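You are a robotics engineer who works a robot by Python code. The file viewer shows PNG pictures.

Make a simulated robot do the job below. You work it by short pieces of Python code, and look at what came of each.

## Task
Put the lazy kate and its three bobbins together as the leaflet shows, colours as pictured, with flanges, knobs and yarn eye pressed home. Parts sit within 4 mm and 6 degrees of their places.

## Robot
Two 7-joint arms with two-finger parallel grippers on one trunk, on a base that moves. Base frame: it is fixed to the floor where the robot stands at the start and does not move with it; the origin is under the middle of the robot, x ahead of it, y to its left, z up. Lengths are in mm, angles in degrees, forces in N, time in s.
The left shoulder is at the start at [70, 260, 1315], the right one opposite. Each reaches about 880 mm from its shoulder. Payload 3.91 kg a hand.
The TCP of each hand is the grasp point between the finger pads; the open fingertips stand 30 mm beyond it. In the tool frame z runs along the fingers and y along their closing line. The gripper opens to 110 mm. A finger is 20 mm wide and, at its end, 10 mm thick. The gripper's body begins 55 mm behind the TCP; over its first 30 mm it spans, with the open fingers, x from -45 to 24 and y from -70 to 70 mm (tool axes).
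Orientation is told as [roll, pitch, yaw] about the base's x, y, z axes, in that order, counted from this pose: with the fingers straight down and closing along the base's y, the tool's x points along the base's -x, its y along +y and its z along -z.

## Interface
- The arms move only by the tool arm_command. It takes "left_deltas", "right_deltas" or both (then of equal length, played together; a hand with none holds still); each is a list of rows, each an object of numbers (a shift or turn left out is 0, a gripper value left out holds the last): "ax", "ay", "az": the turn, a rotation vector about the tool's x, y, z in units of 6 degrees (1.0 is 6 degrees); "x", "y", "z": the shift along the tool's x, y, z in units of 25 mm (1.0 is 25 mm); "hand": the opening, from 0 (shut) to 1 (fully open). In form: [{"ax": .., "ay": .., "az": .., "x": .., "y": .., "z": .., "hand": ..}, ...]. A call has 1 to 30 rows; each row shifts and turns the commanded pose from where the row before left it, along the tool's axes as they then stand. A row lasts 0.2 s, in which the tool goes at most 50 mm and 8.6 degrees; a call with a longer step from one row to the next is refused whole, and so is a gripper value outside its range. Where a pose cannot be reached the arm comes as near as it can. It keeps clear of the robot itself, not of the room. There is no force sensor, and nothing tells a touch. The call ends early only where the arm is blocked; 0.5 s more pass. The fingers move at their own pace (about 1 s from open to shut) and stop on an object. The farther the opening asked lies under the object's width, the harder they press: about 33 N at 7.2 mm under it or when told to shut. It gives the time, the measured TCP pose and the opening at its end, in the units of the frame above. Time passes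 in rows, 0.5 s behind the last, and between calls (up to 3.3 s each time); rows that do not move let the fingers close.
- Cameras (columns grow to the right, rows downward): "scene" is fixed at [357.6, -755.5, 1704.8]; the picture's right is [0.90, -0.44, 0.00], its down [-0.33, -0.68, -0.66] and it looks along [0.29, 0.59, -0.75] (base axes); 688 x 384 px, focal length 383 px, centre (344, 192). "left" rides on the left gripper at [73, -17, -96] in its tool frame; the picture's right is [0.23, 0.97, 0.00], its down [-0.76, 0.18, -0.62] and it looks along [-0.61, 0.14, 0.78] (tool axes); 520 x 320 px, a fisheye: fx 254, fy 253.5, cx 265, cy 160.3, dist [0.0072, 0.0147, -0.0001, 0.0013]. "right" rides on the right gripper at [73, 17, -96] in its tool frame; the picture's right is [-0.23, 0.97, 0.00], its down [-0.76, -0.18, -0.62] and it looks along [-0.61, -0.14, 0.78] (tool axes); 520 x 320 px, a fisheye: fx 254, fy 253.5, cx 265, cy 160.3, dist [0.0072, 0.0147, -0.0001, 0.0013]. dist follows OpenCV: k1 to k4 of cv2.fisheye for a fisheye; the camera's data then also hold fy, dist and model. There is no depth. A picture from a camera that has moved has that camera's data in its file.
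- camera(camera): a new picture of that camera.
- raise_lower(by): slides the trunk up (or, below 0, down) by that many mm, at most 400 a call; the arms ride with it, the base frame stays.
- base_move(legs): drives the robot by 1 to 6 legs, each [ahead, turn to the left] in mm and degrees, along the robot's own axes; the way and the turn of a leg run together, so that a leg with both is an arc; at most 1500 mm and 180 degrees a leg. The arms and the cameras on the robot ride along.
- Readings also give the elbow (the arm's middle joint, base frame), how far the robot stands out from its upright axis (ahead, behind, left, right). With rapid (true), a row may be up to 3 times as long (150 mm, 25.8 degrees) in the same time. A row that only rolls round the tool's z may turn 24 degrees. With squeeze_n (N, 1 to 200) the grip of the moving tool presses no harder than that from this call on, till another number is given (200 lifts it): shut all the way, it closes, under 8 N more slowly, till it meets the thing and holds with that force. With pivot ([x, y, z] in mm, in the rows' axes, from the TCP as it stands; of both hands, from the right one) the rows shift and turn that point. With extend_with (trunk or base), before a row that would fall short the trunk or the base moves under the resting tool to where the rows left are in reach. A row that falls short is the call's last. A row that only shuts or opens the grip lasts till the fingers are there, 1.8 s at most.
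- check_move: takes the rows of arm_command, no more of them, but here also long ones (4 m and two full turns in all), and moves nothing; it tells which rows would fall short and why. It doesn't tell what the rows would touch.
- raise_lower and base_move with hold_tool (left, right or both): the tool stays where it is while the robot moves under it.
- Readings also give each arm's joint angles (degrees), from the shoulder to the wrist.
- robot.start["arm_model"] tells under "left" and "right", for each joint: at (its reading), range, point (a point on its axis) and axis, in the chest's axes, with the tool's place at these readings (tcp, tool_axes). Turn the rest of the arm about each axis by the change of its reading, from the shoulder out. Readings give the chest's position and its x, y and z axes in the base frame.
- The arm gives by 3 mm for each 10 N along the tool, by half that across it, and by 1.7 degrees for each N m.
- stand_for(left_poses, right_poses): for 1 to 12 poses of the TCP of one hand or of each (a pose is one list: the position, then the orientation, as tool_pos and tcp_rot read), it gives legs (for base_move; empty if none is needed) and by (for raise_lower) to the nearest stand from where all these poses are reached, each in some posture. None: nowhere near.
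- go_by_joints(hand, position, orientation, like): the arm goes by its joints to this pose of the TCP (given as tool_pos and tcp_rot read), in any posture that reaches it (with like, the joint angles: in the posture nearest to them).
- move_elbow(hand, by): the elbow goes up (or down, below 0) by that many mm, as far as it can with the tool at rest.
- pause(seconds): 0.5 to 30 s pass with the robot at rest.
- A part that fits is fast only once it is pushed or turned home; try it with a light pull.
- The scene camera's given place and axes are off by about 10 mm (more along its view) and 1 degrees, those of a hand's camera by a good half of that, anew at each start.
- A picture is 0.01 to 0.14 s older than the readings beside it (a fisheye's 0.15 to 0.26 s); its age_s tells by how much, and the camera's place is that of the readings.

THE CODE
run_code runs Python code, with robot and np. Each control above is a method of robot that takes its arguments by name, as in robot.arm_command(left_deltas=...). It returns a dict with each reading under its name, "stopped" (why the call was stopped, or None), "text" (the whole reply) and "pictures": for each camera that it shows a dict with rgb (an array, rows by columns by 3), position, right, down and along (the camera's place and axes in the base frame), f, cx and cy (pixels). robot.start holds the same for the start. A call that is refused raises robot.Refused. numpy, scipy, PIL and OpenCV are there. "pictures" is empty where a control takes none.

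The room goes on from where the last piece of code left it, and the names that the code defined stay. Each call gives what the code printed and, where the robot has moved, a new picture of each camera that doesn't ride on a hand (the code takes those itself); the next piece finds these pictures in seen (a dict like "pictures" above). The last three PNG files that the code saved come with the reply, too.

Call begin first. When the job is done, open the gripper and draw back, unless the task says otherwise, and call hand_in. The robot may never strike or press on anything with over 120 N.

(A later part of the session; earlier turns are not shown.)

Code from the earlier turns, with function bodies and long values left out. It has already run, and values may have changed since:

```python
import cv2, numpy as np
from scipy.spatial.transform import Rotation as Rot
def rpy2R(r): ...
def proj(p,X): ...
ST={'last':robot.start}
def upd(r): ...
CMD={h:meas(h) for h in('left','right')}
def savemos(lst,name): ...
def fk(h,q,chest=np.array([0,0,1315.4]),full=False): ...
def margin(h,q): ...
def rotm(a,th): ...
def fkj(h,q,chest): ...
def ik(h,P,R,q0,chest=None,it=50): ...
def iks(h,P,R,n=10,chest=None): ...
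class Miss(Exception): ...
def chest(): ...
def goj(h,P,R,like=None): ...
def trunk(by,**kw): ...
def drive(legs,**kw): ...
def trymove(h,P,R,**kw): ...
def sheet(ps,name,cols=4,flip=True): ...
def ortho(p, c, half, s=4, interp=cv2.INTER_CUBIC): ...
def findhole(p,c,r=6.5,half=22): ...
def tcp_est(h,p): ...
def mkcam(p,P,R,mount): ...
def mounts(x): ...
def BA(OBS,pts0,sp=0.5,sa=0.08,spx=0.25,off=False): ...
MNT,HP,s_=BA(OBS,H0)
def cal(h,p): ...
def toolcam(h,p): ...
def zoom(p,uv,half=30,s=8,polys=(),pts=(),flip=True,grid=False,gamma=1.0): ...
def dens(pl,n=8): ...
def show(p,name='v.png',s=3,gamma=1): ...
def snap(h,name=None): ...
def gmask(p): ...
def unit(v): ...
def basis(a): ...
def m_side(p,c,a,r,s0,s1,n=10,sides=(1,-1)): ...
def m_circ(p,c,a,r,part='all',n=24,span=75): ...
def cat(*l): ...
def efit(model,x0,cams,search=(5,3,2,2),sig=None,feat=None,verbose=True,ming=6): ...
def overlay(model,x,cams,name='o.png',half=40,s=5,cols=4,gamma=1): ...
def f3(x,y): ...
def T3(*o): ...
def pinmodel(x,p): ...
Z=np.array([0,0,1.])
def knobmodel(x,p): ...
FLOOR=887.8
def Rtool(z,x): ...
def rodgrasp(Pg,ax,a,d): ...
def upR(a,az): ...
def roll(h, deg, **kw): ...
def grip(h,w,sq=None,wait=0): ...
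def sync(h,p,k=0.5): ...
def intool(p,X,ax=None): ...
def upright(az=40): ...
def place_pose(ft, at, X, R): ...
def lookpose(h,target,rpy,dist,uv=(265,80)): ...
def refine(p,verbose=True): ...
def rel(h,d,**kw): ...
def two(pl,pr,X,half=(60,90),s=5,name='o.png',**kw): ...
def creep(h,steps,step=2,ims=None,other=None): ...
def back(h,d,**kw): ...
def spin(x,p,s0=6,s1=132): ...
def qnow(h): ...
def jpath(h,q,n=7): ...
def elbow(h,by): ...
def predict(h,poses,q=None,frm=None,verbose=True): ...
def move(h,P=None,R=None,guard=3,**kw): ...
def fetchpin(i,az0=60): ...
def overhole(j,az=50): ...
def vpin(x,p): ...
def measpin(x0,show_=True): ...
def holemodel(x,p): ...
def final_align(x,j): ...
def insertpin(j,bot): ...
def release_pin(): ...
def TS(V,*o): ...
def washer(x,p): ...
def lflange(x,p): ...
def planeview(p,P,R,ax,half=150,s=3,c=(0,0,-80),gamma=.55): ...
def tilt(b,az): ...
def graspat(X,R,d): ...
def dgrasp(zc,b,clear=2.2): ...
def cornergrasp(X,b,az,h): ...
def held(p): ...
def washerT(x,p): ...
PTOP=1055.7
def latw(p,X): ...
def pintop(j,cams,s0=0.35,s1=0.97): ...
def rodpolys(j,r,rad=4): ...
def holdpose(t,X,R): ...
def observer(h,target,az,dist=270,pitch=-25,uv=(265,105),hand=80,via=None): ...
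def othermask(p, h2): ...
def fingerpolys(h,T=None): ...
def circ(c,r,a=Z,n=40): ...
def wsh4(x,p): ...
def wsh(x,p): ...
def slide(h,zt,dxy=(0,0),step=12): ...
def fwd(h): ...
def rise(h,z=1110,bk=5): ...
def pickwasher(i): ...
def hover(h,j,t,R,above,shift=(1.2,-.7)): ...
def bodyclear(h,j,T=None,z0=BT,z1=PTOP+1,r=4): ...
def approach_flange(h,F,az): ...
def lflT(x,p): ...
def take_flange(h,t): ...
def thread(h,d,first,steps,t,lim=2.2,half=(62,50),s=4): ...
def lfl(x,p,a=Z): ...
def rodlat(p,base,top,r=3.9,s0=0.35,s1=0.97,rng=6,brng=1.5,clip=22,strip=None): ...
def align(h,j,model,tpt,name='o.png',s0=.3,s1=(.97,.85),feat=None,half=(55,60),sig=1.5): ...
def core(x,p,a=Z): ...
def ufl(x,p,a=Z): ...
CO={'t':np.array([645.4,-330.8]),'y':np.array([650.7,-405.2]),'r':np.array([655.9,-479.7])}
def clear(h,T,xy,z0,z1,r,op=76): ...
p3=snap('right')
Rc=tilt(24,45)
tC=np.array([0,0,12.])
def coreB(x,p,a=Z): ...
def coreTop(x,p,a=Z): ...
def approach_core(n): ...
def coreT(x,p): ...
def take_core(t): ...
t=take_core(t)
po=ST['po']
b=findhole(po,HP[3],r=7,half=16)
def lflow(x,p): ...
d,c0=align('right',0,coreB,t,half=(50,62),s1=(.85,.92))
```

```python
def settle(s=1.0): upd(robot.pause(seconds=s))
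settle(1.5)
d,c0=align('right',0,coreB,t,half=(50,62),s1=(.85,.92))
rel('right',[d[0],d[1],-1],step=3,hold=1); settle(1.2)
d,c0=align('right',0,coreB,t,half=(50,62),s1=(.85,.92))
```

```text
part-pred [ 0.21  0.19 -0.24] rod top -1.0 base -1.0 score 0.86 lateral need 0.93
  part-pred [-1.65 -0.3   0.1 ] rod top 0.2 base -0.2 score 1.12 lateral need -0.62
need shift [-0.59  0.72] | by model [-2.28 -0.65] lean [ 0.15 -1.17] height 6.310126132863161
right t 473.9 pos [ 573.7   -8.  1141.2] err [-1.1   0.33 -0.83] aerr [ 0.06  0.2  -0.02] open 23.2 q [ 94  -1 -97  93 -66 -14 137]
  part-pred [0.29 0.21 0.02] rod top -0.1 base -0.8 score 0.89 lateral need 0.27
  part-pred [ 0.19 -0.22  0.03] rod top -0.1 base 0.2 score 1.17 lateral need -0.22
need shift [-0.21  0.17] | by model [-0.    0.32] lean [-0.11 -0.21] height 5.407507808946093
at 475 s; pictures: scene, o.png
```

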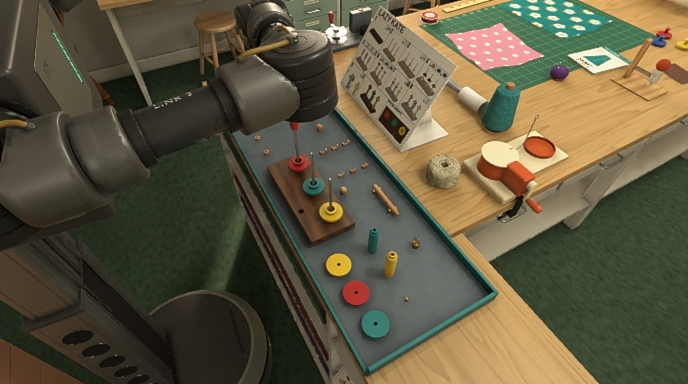

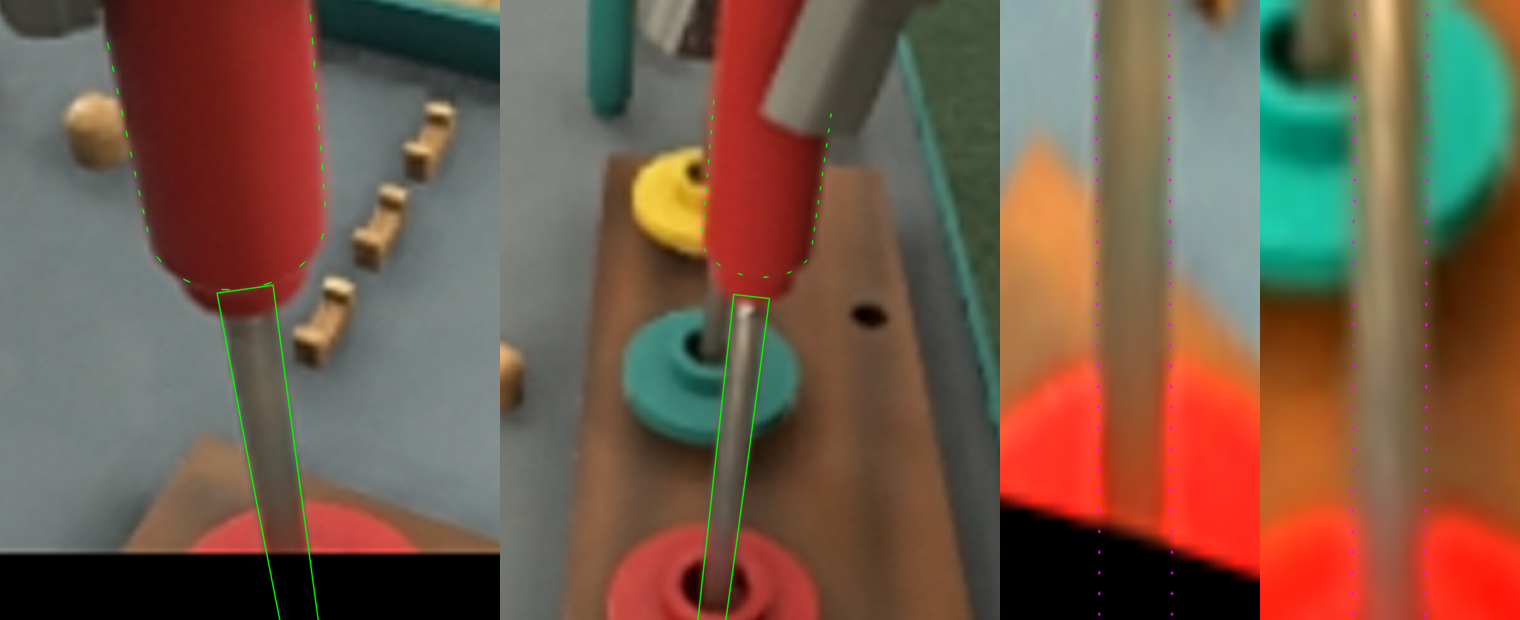

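```python
zc0=CMD['right'][0][2]-(c0[2]-PTOP)   # cmd z at which the core's bottom is at the pin's top
ok=thread('right',d,2,[3,3,4,10,25],t,half=(45,60),s=4)
if ok:
    slide('right',zc0-(PTOP-947)); settle(.6)
    observer('left',np.r_[HP[0][:2],960],-95,dist=270,pitch=-48,uv=(265,70),via=[0,60,40])
    two(snap('right'),snap('left'),np.r_[HP[0][:2],960],half=(55,60),s=7,name='p.png')
```

```text
right t 475.8 pos [ 573.6   -6.1 1140.4] err [-0.99  2.06  0.37] aerr [ 0.06  0.2  -0.02] open 23.2 q [ 94  -1 -97  93 -66 -15 137]
cmd z 1137.0 err [-0.13  1.38  0.15] aerr [ 0.05  0.19 -0.03] open 23.2
cmd z 1134.0 err [ 0.15  1.42 -0.19] aerr [ 0.1   0.22 -0.02] open 23.2
cmd z 1130.0 err [-0.17  0.33 -0.36] aerr [0.08 0.23 0.01] open 23.2
cmd z 1120.0 err [ 0.61  1.1  -0.89] aerr [ 0.06  0.18 -0.01] open 23.2
cmd z 1095.0 err [-0.02  1.64 -0.34] aerr [ 0.09  0.21 -0.05] open 23.2
right t 484.0 pos [ 574.5   -6.4 1026.3] err [-0.09  1.76 -1.62] aerr [ 0.06  0.2  -0.02] open 23.2 q [  82   -2 -106   86  -56  -22  128]
left t 487.1 pos [ 584.6  130.5 1061.1] err [0.2  2.18 2.47] aerr [ 0.19 -0.08 -0.23] open 80.3 q [ 78  48 -99  89 -42  31  41]
at 487 s; pictures: scene, o.png, p.png
```

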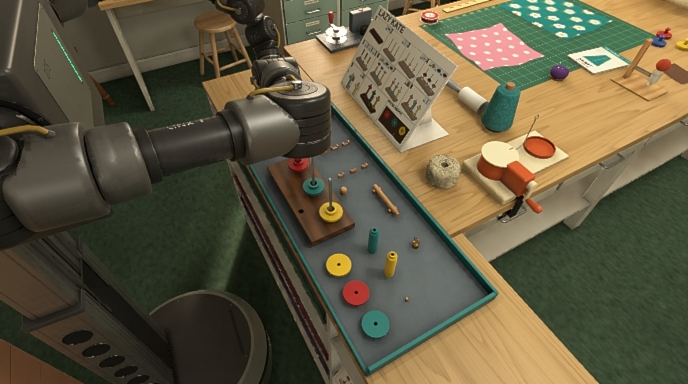

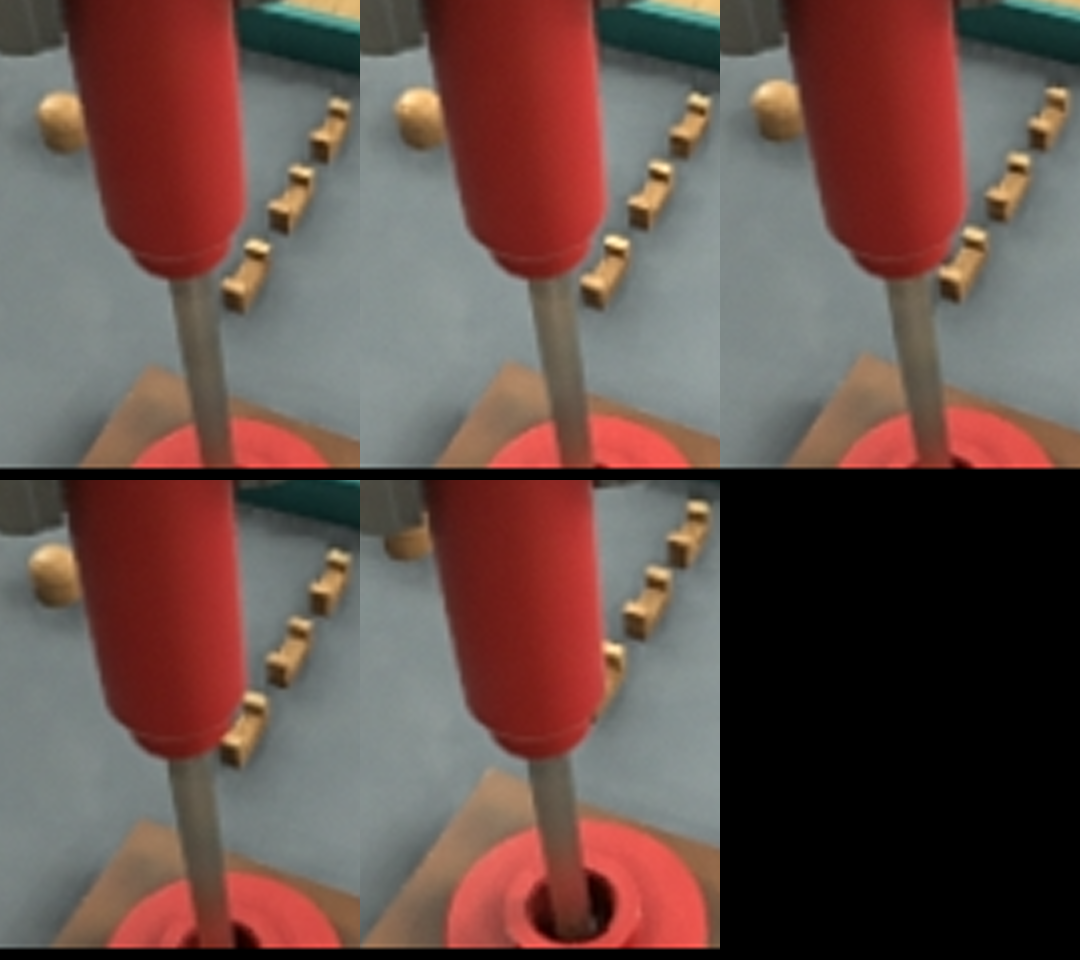

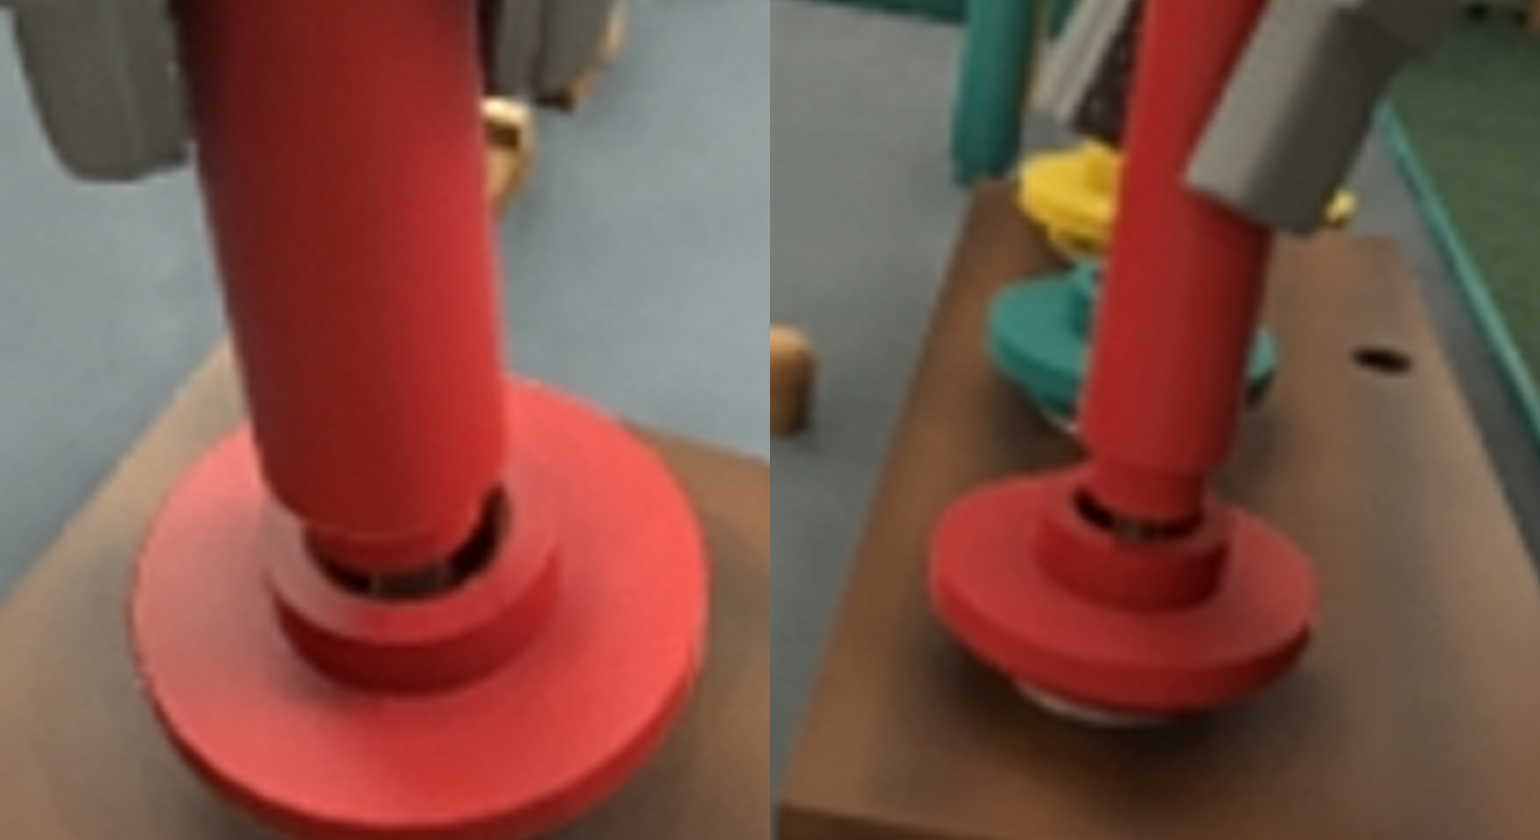

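```python
def press(h,steps,X,half=(26,30),s=6,name='o.png',cols=5):
    o='left' if h=='right' else 'right'; ims=[]
    for dz in steps:
        rel(h,[0,0,-dz],step=1.5,hold=3,verbose=False,tol=25)
        p=snap(h); P,R=p['T']; po=snap(o)
        print('cmd z %.1f tcp z %.1f'%(CMD[h][0][2],P[2]),'err',P-CMD[h][0],'aerr',np.degrees(Rot.from_matrix(R@CMD[h][1].T).as_rotvec()),'open',p['open'])
        if not ims: uv=proj(po,X)
        im=zoom(po,uv,half,s,gamma=.8); cv2.putText(im,'%.1f'%CMD[h][0][2],(5,18),0,.6,(255,255,255),2); ims.append(im)
    while len(ims)%cols and len(ims)>cols: ims.append(np.zeros_like(ims[0]))
    savemos([ims[i:i+cols] for i in range(0,len(ims),cols)],name)
press('right',[4,3,3,2,2],np.r_[HP[0][:2],945])
```

```text
cmd z 1023.9 tcp z 1024.7 err [-0.31  0.74  0.82] aerr [ 0.09  0.27 -0.04] open 23.2
cmd z 1020.9 tcp z 1021.6 err [-0.36  0.18  0.71] aerr [0.08 0.21 0.01] open 23.2
cmd z 1017.9 tcp z 1019.5 err [0.67 0.8  1.55] aerr [0.08 0.22 0.04] open 23.2
cmd z 1015.9 tcp z 1016.0 err [0.19 1.29 0.09] aerr [ 0.05  0.16 -0.03] open 23.2
cmd z 1013.9 tcp z 1015.0 err [0.62 1.72 1.13] aerr [ 0.05  0.11 -0.05] open 23.2
at 493 s; pictures: scene, o.png
```

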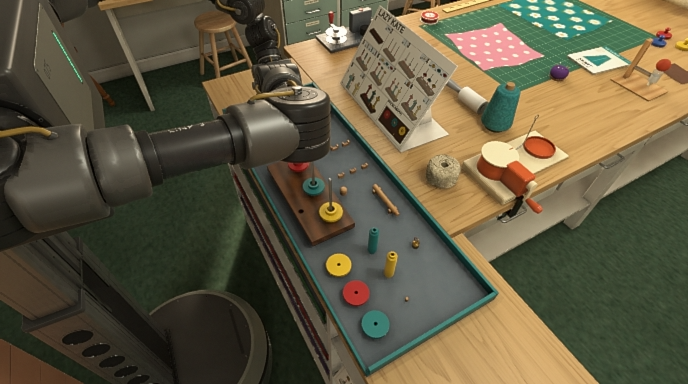

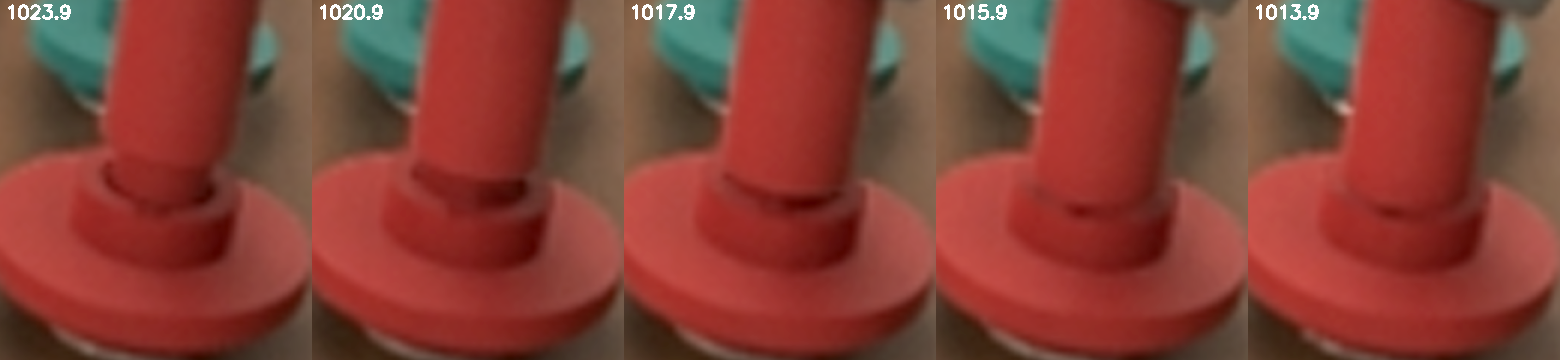

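```python
press('right',[2,2,2,2],np.r_[HP[0][:2],945],s=8,cols=4)
```

```text
cmd z 1011.9 tcp z 1015.4 err [-0.29  1.26  3.44] aerr [ 0.21 -0.01 -0.09] open 23.2
cmd z 1009.9 tcp z 1015.0 err [-1.18  0.65  5.11] aerr [ 0.34 -0.13 -0.01] open 23.2
cmd z 1007.9 tcp z 1014.7 err [-0.39  0.88  6.75] aerr [ 0.33 -0.32 -0.09] open 23.2
cmd z 1005.9 tcp z 1014.7 err [-0.49  1.26  8.75] aerr [ 0.27 -0.23 -0.07] open 23.2
at 497 s; pictures: scene, o.png
```

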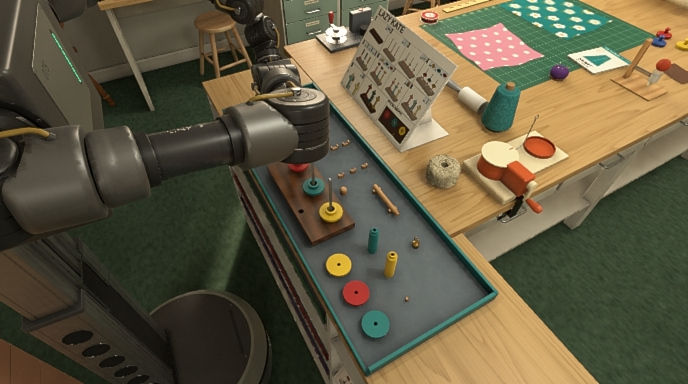

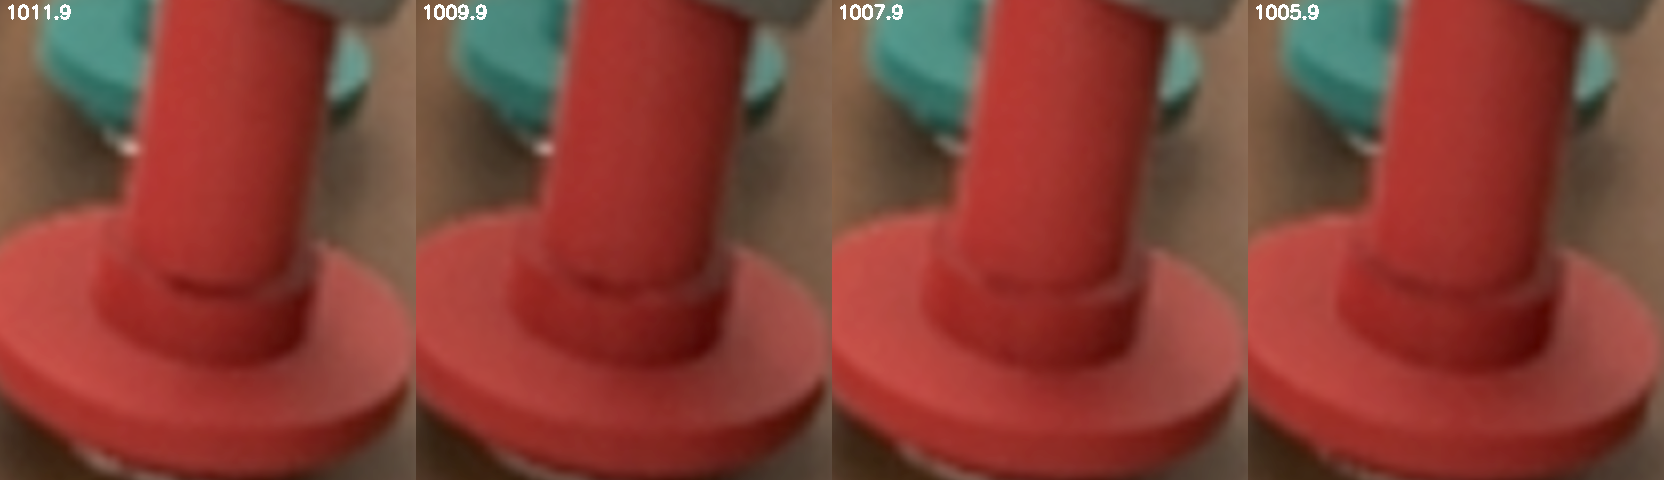

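```python
press('right',[-8.5,-6,5.5],np.r_[HP[0][:2],940],half=(36,36),s=7,cols=4)
```

```text
cmd z 1014.4 tcp z 1016.1 err [-0.06  1.53  1.63] aerr [-0.1   0.11 -0.  ] open 23.2
cmd z 1020.4 tcp z 1021.0 err [-0.2   1.19  0.62] aerr [-0.07  0.09 -0.08] open 23.2
cmd z 1014.9 tcp z 1015.5 err [-0.58  0.25  0.62] aerr [-0.1   0.07 -0.1 ] open 23.2
at 502 s; pictures: scene, o.png
```

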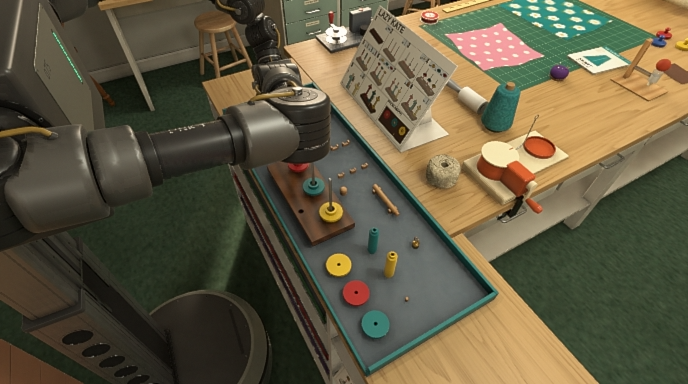

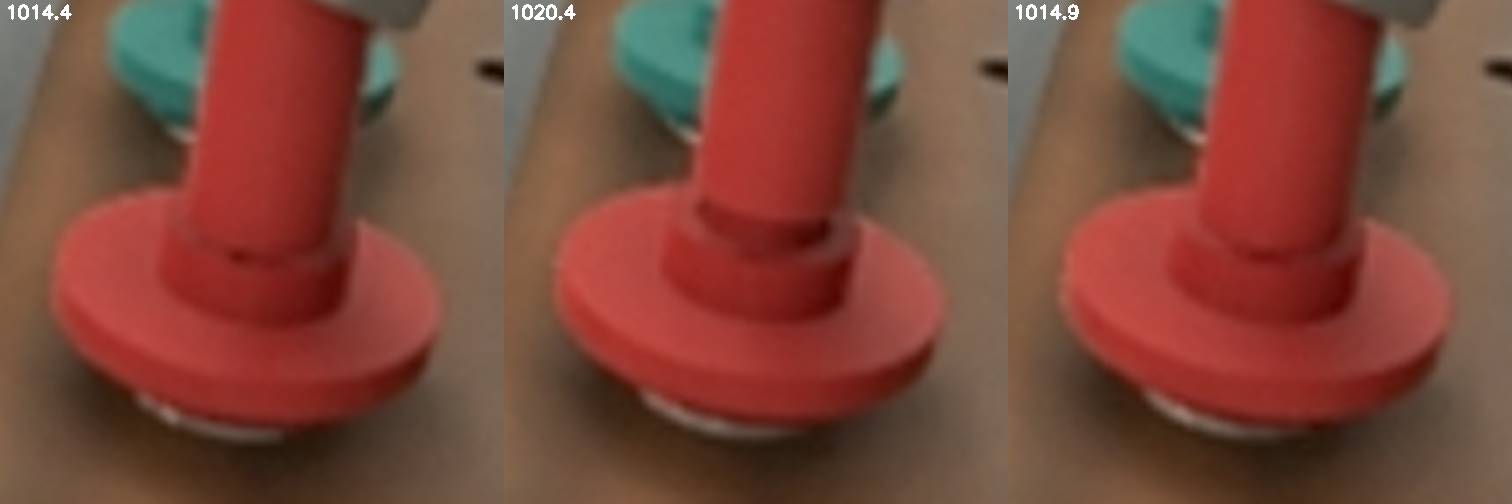

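```python
R=rpy2R([0,-60,-90]); P=lookpose('left',np.r_[HP[0][:2],944],R,215,(265,118)); print(P, P+R@MNT['left'][0])
predict('left',[(P+[0,40,40],R),(P,R)])
move('left',P+[0,40,40],R,hand=110); move('left',P,hold=3); settle(.5)
pa=snap('left'); za=snap('right')['T'][0][2]
rel('right',[0,0,12],step=3,hold=3); settle(.5); pb=snap('left'); zb=snap('right')['T'][0][2]; print(za,zb)
savemos([[zoom(p,proj(p,np.r_[HP[0][:2],940]),(45,40),9,gamma=.7) for p in(pa,pb)]],'o.png')
```

```text
[568.51  96.34 961.96] [554.28 209.86 949.31]
 pred [ 568.51  136.34 1001.96] [ 63.  50. -96.  83. -28.  37.  38.] worst margin 51
 pred [568.51  96.34 961.96] [ 59.  44. -95.  79. -25.  35.  38.] worst margin 52
left t 503.3 pos [ 569.8  136.7 1002.8] err [1.29 0.36 0.84] aerr [ 0.1  -0.15 -0.14] open 110.0 q [ 65  50 -98  83 -27  38  39]
left t 504.4 pos [568.7  98.8 962.7] err [0.19 2.46 0.74] aerr [ 0.1  -0.15 -0.14] open 110.0 q [ 60  44 -97  79 -24  35  39]
right t 506.4 pos [ 575.8   -6.7 1028. ] err [1.21 1.46 1.08] aerr [-0.21  0.08 -0.04] open 23.2 q [  83   -2 -106   86  -56  -22  128]
1015.5014531901285 1028.4427188448915
at 507 s; pictures: scene, o.png
```

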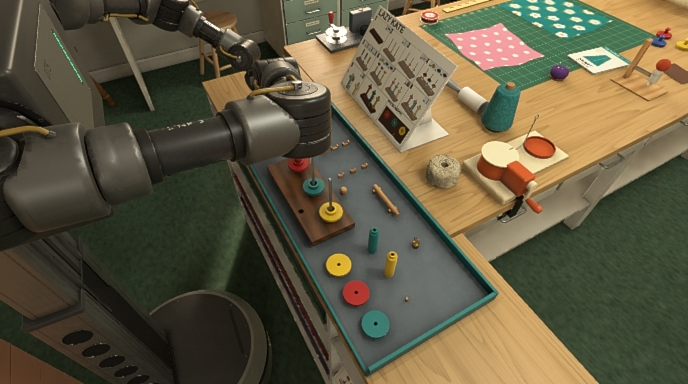

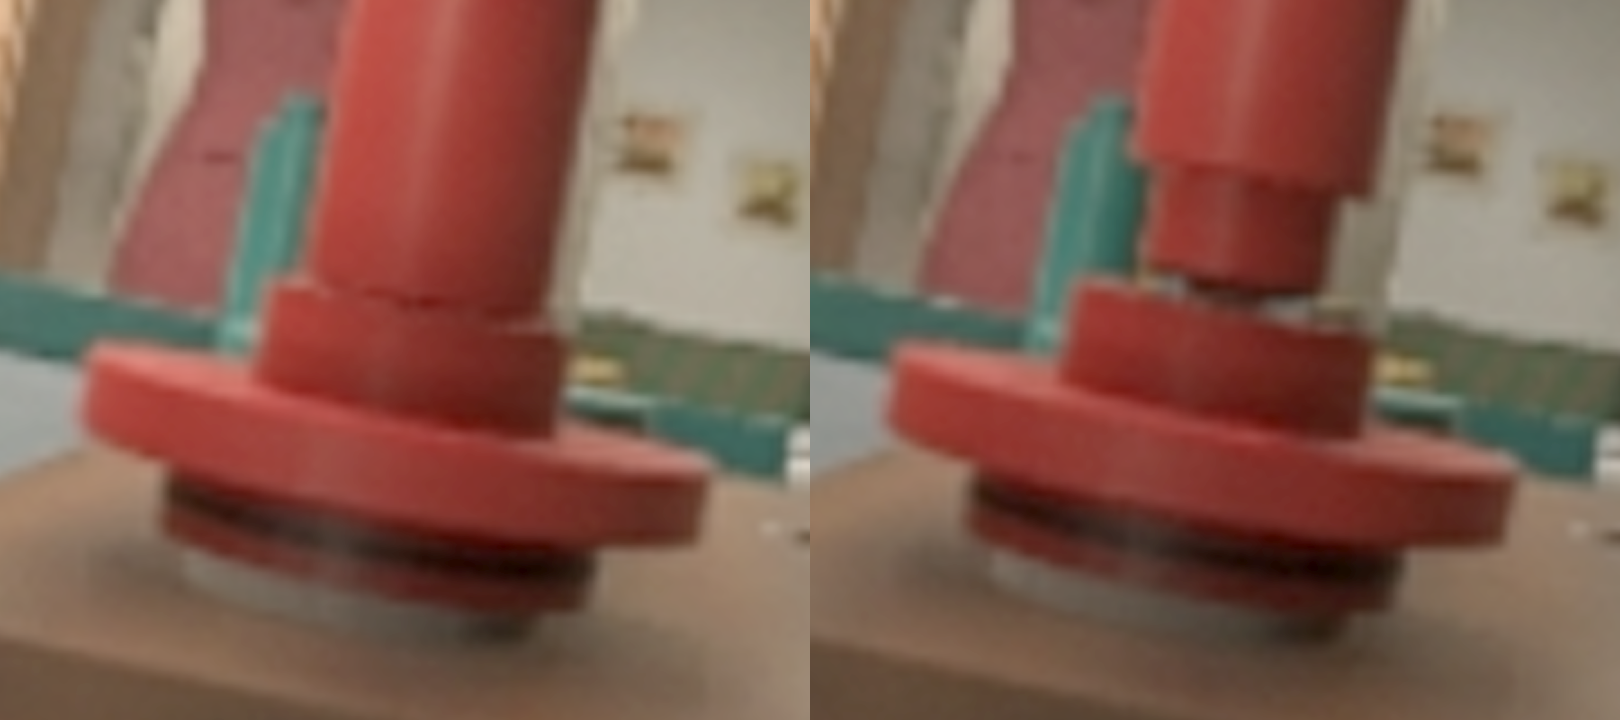

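```python
rel('right',[0,0,-11],step=3,hold=1,verbose=False)
press('right',[2,3,3,3,3,2,-14.5,-6],np.r_[HP[0][:2],940],half=(28,28),s=7,cols=4)
```

```text
cmd z 1013.9 tcp z 1016.1 err [0.24 0.33 2.21] aerr [-0.17  0.03 -0.01] open 23.2
cmd z 1010.9 tcp z 1015.2 err [-0.07  1.19  4.3 ] aerr [-0.08 -0.09 -0.06] open 23.2
cmd z 1007.9 tcp z 1014.7 err [-0.84  0.43  6.79] aerr [ 0.11 -0.26 -0.15] open 23.2
cmd z 1004.9 tcp z 1014.7 err [-1.09  0.77  9.74] aerr [ 0.1  -0.34 -0.08] open 23.2
cmd z 1001.9 tcp z 1015.1 err [-1.39  1.35 13.22] aerr [ 0.13 -0.36 -0.06] open 23.2
cmd z 999.9 tcp z 1015.7 err [-1.34  1.21 15.76] aerr [ 0.38 -0.5  -0.2 ] open 23.2
cmd z 1014.4 tcp z 1015.5 err [-0.95  1.52  1.11] aerr [-0.05 -0.07 -0.11] open 23.2
cmd z 1020.4 tcp z 1021.4 err [-0.45  1.28  1.  ] aerr [-0.12  0.15 -0.05] open 23.2
at 519 s; pictures: scene, o.png
```

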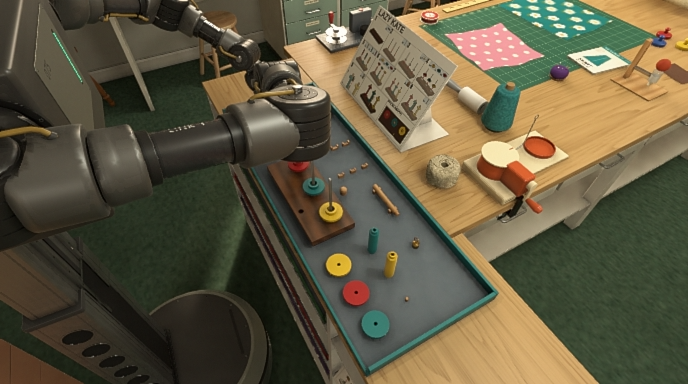

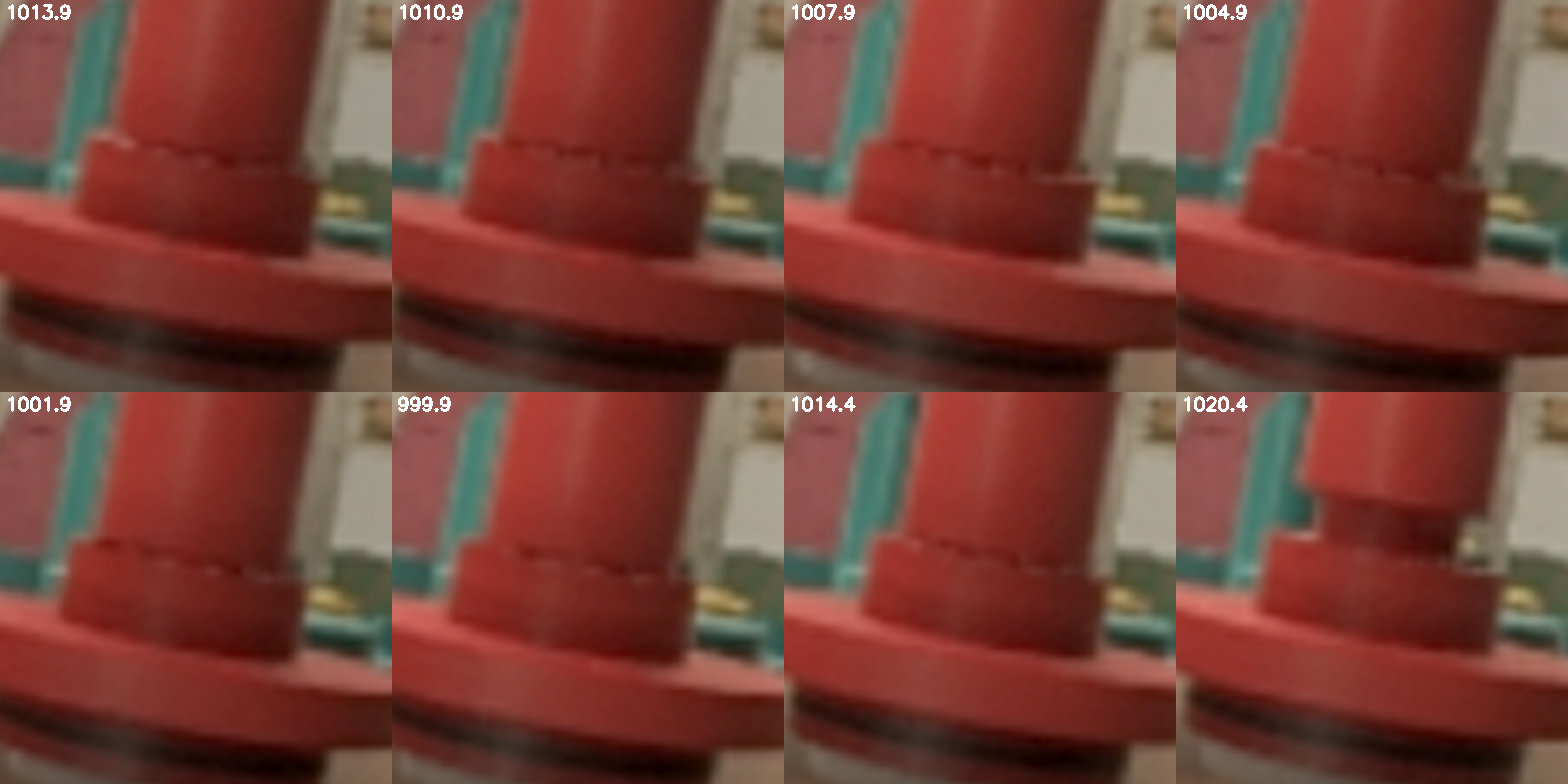

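```python
rel('right',[0,0,-6.5],step=3,hold=1,verbose=False); grip('right',44,wait=1)
rise('right',1125,bk=3)
move('left',CMD['left'][0]+[0,50,60],verbose=False); move('left',[585,110,1190],[0,-25,-100],hand=80,verbose=False)
Rc=tilt(24,42)
t=approach_core('t'); t=take_core(t)
observer('left',np.r_[HP[1][:2],PTOP+15],-104,dist=275)
hover('right',1,t,Rc,8,shift=(0,0)); settle(1.2)
d,c0=align('right',1,coreB,t,half=(50,62),s1=(.85,.92),s0=.45)
```

```text
right opening 44.1 pos [ 574.5   -6.4 1013.6] err [-0.09  1.76 -0.32] 
fit [ 645.2  -330.06  887.21] n [46] med px 0.22
[-0.2   0.74 -0.59]
right t 532.5 pos [ 642.1 -333.4  966.9] err [ 0.33  0.67 -0.06] aerr [ 0.02 -0.13  0.1 ] open 44.1 q [  74   39 -103   87  -41  -13   90]
fit [ 646.11 -329.91  886.99] n [46] med px 0.12
in tool [27.57  0.26 75.19] plan [27.74  0.   74.3 ]
right opening 23.1 pos [ 641.9 -333.2  966.8] err [ 0.13  0.87 -0.16] 
fit [27.07  0.07 75.49  0.43 -0.  ] n [31] med px 0.15
[24.36 -0.06]
left t 537.0 pos [ 598.5    9.9 1189.5] err [-0.31  2.45  0.14] aerr [ 0.22 -0.34 -0.07] open 79.7 q [ 98  26 -99  92 -63  22  58]
right t 541.3 pos [ 580.3 -107.5 1142.8] err [ 0.63  0.33 -0.87] aerr [-0.07 -0.06 -0.14] open 23.1 q [ 93  14 -95 106 -69 -17 138]
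  part-pred [ 0.8   0.49 -0.74] rod top -0.3 base -0.2 score 1.02 lateral need 0.59
  part-pred [ 0.13  2.68 -1.85] rod top -0.5 base -0.2 score 1.19 lateral need -1.09
need shift [-1.11 -0.06] | by model [-1.31 -0.29] lean [-0.59 -0.79] height 7.161866342348276
at 543 s; pictures: scene, h.png, o.png
```

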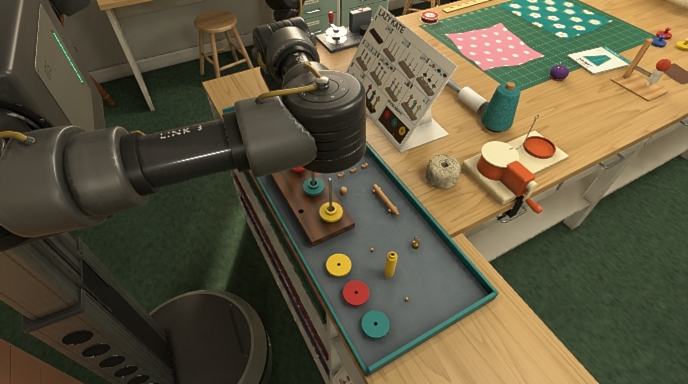

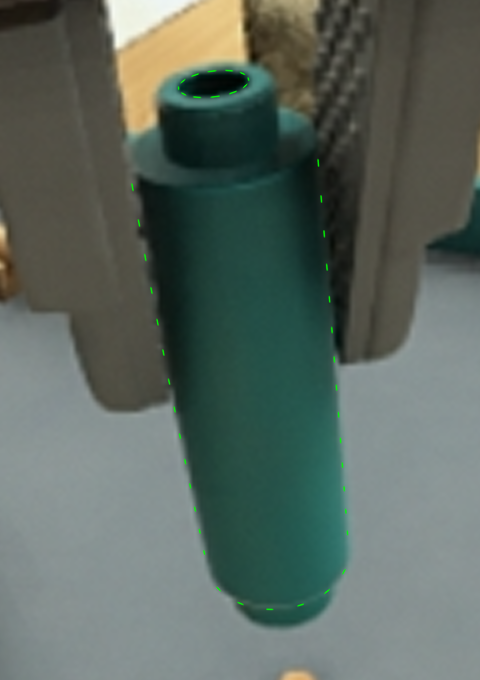

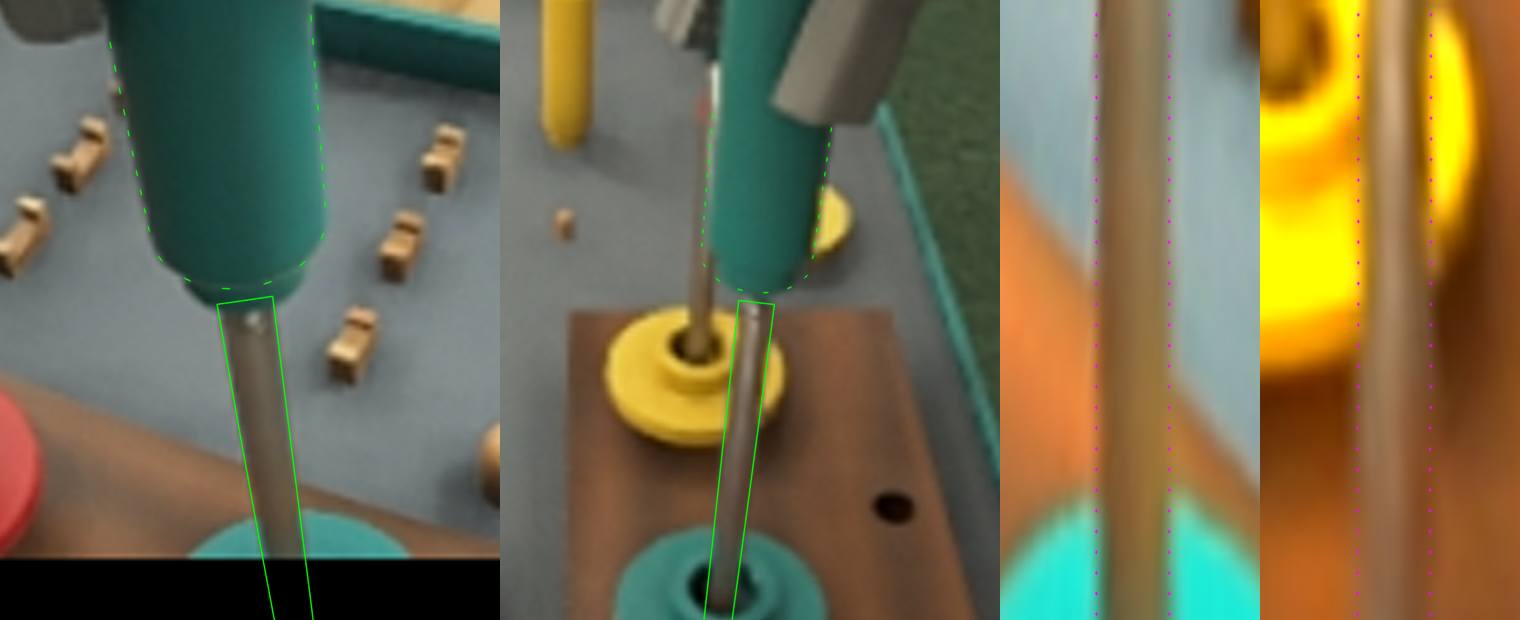

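```python
FE={'t':lambda im:im[...,1]-im[...,0],'r':lambda im:im[...,0]-im[...,1],'y':lambda im:(im[...,0]+im[...,1])/2-im[...,2]}
def coreB(x,p,a=Z):
    c=x[:3]; return cat(m_side(p,c,a,11.9,13,45,12),m_circ(p,c+a*1,a,8.3,'near',10,50))
d,c0=align('right',1,coreB,t,half=(50,62),s1=(.85,.92),s0=.45,feat=FE['t'],name='a.png')
def seat_core(j,d,c0):
    zc0=CMD['right'][0][2]-(c0[2]-PTOP)
    ok=thread('right',d,c0[2]-PTOP-3.5,[3,3,4,10,25],t,half=(45,60),s=3)
    assert ok
    slide('right',zc0-(PTOP-948)); ims=[]
    creep('right',[4,3,3,3,3,3],ims=ims,step=1.5)
    savemos([[zoom(p,proj(p,np.r_[HP[j][:2],945]),(30,30),5,gamma=.7) for p in ims]],'p.png')
if np.linalg.norm(d)<1.6: seat_core(1,d,c0)
```

```text
part-pred [ 1.61  0.68 -2.94] rod top -0.4 base -0.5 score 1.09 lateral need 0.81
  part-pred [-0.68 -3.85 -2.89] rod top -0.5 base -0.2 score 1.16 lateral need -1.03
need shift [-1.01  0.27] | by model [-1.33 -0.42] lean [-0.61 -0.93] height 7.161866342348276
right t 543.4 pos [ 580.4 -106.  1139.9] err [ 1.74  1.56 -0.11] aerr [-0.07 -0.06 -0.14] open 23.1 q [ 92  14 -95 106 -69 -17 138]
cmd z 1137.0 err [1.5  0.74 0.4 ] aerr [-0.   -0.02 -0.16] open 23.1
cmd z 1134.0 err [ 1.81  0.86 -0.49] aerr [-0.05  0.   -0.11] open 23.1
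cmd z 1130.0 err [ 1.85  1.6  -0.34] aerr [-0.02 -0.04 -0.13] open 23.1
cmd z 1120.0 err [ 1.13  0.25 -0.53] aerr [-0.02  0.01 -0.14] open 23.1
cmd z 1095.0 err [0.94 0.4  0.49] aerr [-0.06 -0.04 -0.11] open 23.1
right t 551.6 pos [ 580.6 -106.4 1028.7] err [ 1.94  1.16 -0.11] aerr [-0.07 -0.06 -0.14] open 23.1 q [  80   13 -101   98  -59  -27  126]
cmd z 1024.8 err [1.36 0.66 0.92] aerr [-0.04  0.   -0.11] open 23.1
cmd z 1021.8 err [1.04 0.63 1.07] aerr [-0.03  0.01 -0.15] open 23.1
cmd z 1018.8 err [ 1.2  -0.46  0.24] aerr [-0.05 -0.04 -0.13] open 23.1
cmd z 1015.8 err [1.15 0.24 0.89] aerr [-0.08 -0.05 -0.11] open 23.1
cmd z 1012.8 err [0.4  1.02 1.96] aerr [-0.04 -0.05 -0.03] open 23.1
cmd z 1009.8 err [0.36 0.67 4.84] aerr [ 0.11 -0.19 -0.2 ] open 23.1
at 557 s; pictures: scene, a.png, o.png, p.png
```

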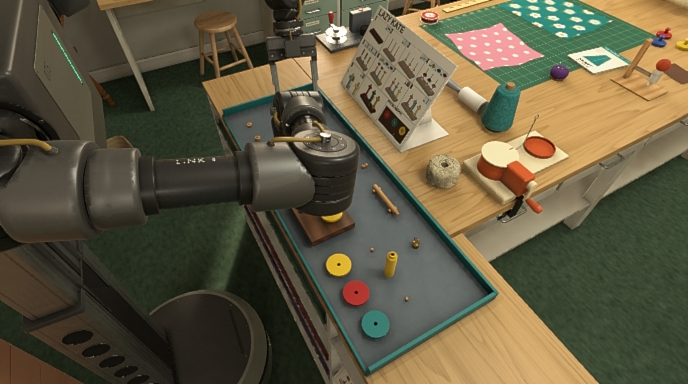

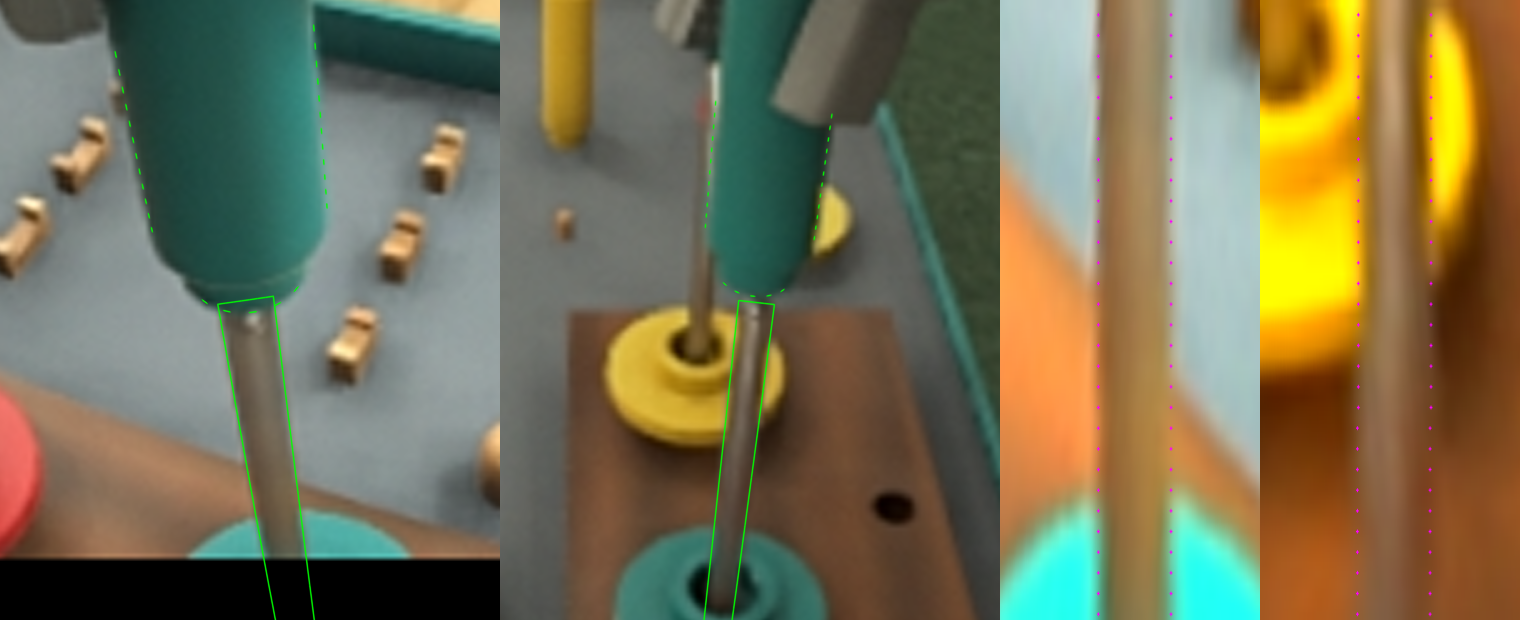

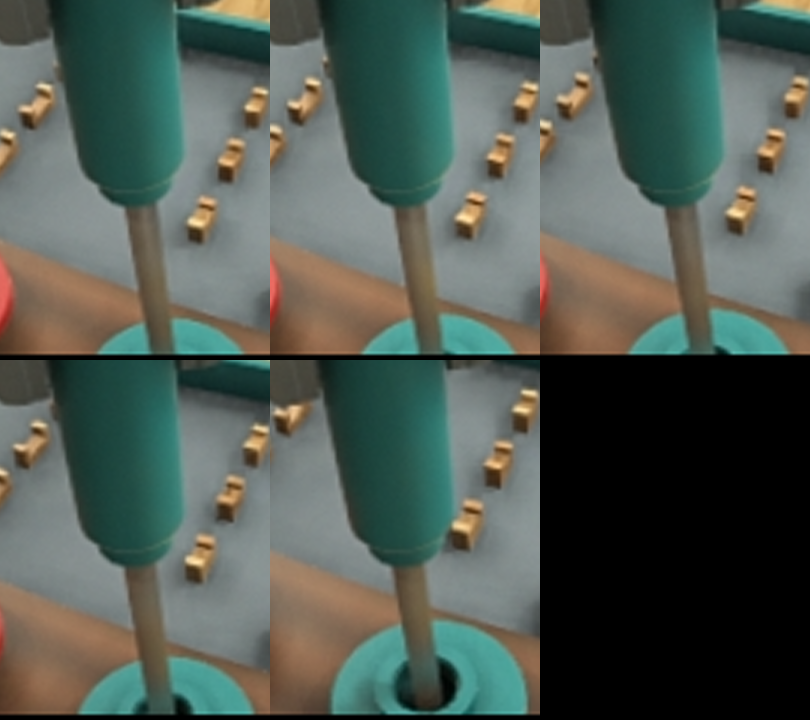

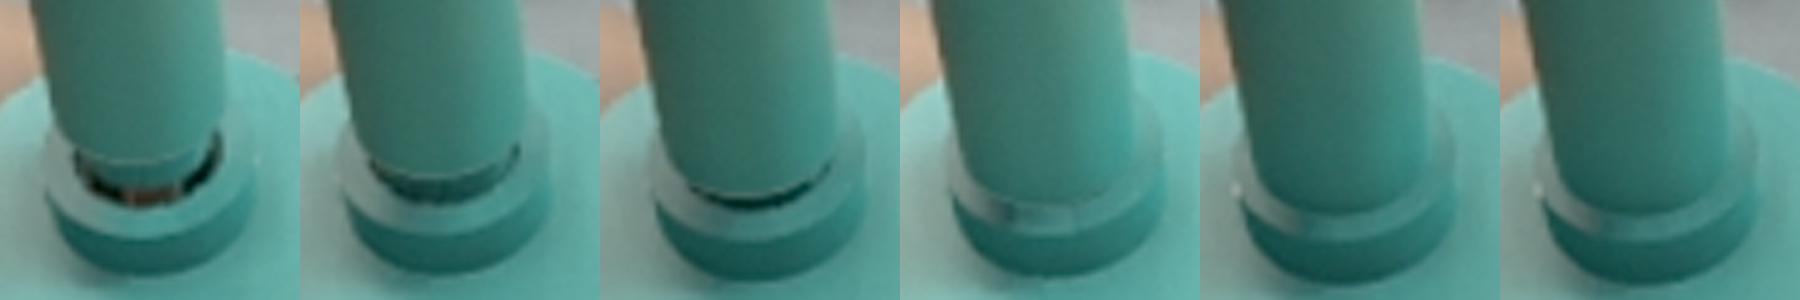

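```python
rel('right',[0,0,-3],step=1.5,hold=2,verbose=False)
rel('right',[0,0,7],step=3,hold=1); grip('right',44,wait=1)
rise('right',1125,bk=3)
t=approach_core('y'); t=take_core(t)
observer('left',np.r_[HP[2][:2],PTOP+15],-100,dist=275)
hover('right',2,t,Rc,8,shift=(0,0)); settle(1.2)
d,c0=align('right',2,coreB,t,half=(50,62),s1=(.85,.92),s0=.45,feat=FE['y'])
```

```text
Traceback (most recent call last):
  File "code97", line 2, in <module>
    rel('right',[0,0,-3],step=1.5,hold=2,verbose=False)
    ~~~^^^^^^^^^^^^^^^^^^^^^^^^^^^^^^^^^^^^^^^^^^^^^^^^
  File "code33", line 2, in rel
    def rel(h,d,**kw): return move(h,CMD[h][0]+np.array(d,float),**kw)
                              ~~~~^^^^^^^^^^^^^^^^^^^^^^^^^^^^^^^^^^^^
  File "code45", line 19, in move
    r=_move(h,P,R,**kw)
  File "code14", line 22, in move
    if np.linalg.norm(Pm-P1)>tol: raise Miss('off by %s'%(Pm-P1))
                                  ^^^^^^^^^^^^^^^^^^^^^^^^^^^^^^^
Miss: off by [0.04 0.56 8.19]
at 558 s; pictures: scene
```

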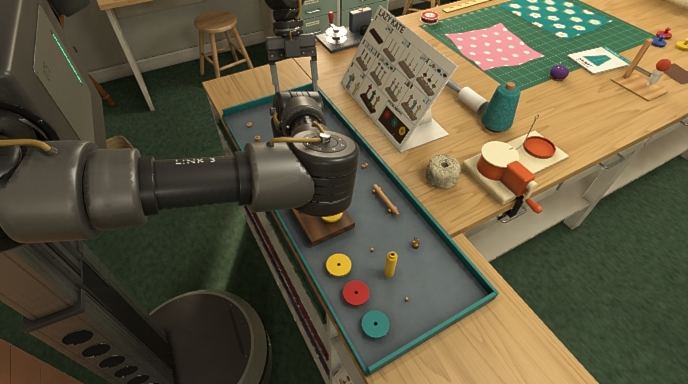

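```python
rel('right',[0,0,7],step=3,hold=1); grip('right',44,wait=1)
rise('right',1125,bk=3)
t=approach_core('y'); t=take_core(t)
observer('left',np.r_[HP[2][:2],PTOP+15],-100,dist=275)
hover('right',2,t,Rc,8,shift=(0,0)); settle(1.2)
d,c0=align('right',2,coreB,t,half=(50,62),s1=(.85,.92),s0=.45,feat=FE['y'])
```

```text
right t 559.1 pos [ 579.  -107.  1015.3] err [0.34 0.56 1.49] aerr [ 0.2  -0.09 -0.06] open 23.1 q [  80   13 -103   97  -56  -27  125]
right opening 44.0 pos [ 580.6 -106.2 1014.5] err [1.94 1.36 0.69] 
fit [ 650.63 -404.62  888.03] n [46] med px 0.19
[-0.07  0.58  0.23]
right t 567.8 pos [ 648.6 -407.4  966.9] err [ 1.53  1.07 -0.06] aerr [-0.11  0.07 -0.02] open 44.0 q [ 72  46 -99  83 -42  -7  81]
fit [ 651.1  -403.45  887.17] n [45] med px 0.19
in tool [27.55  1.09 75.03] plan [27.74  0.   74.3 ]
right opening 22.9 pos [ 648.1 -407.2  966.9] err [ 1.03  1.27 -0.06] 
fit [27.98 -0.05 74.99  0.41 -0.  ] n [31] med px 0.15
[23.65 -0.03]
left t 572.2 pos [ 597.   -90.1 1190.2] err [-0.77  1.86  0.84] aerr [ 0.38 -0.16 -0.16] open 79.7 q [ 97  13 -96  86 -64  17  68]
right t 576.6 pos [ 587.  -207.4 1144. ] err [-0.11 -0.19  0.41] aerr [-0.   -0.14 -0.24] open 22.9 q [ 90  29 -93 112 -68 -17 128]
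  part-pred [-0.48 -0.35 -0.28] rod top 0.6 base 0.5 score 1.04 lateral need 1.34
  part-pred [-0.54  0.32 -1.68] rod top -0.8 base -1.0 score 0.99 lateral need -0.57
need shift [-0.51  1.28] | by model [-1.09  0.86] lean [-0.79  0.17] height 8.1537040349383
at 578 s; pictures: scene, h.png, o.png
```

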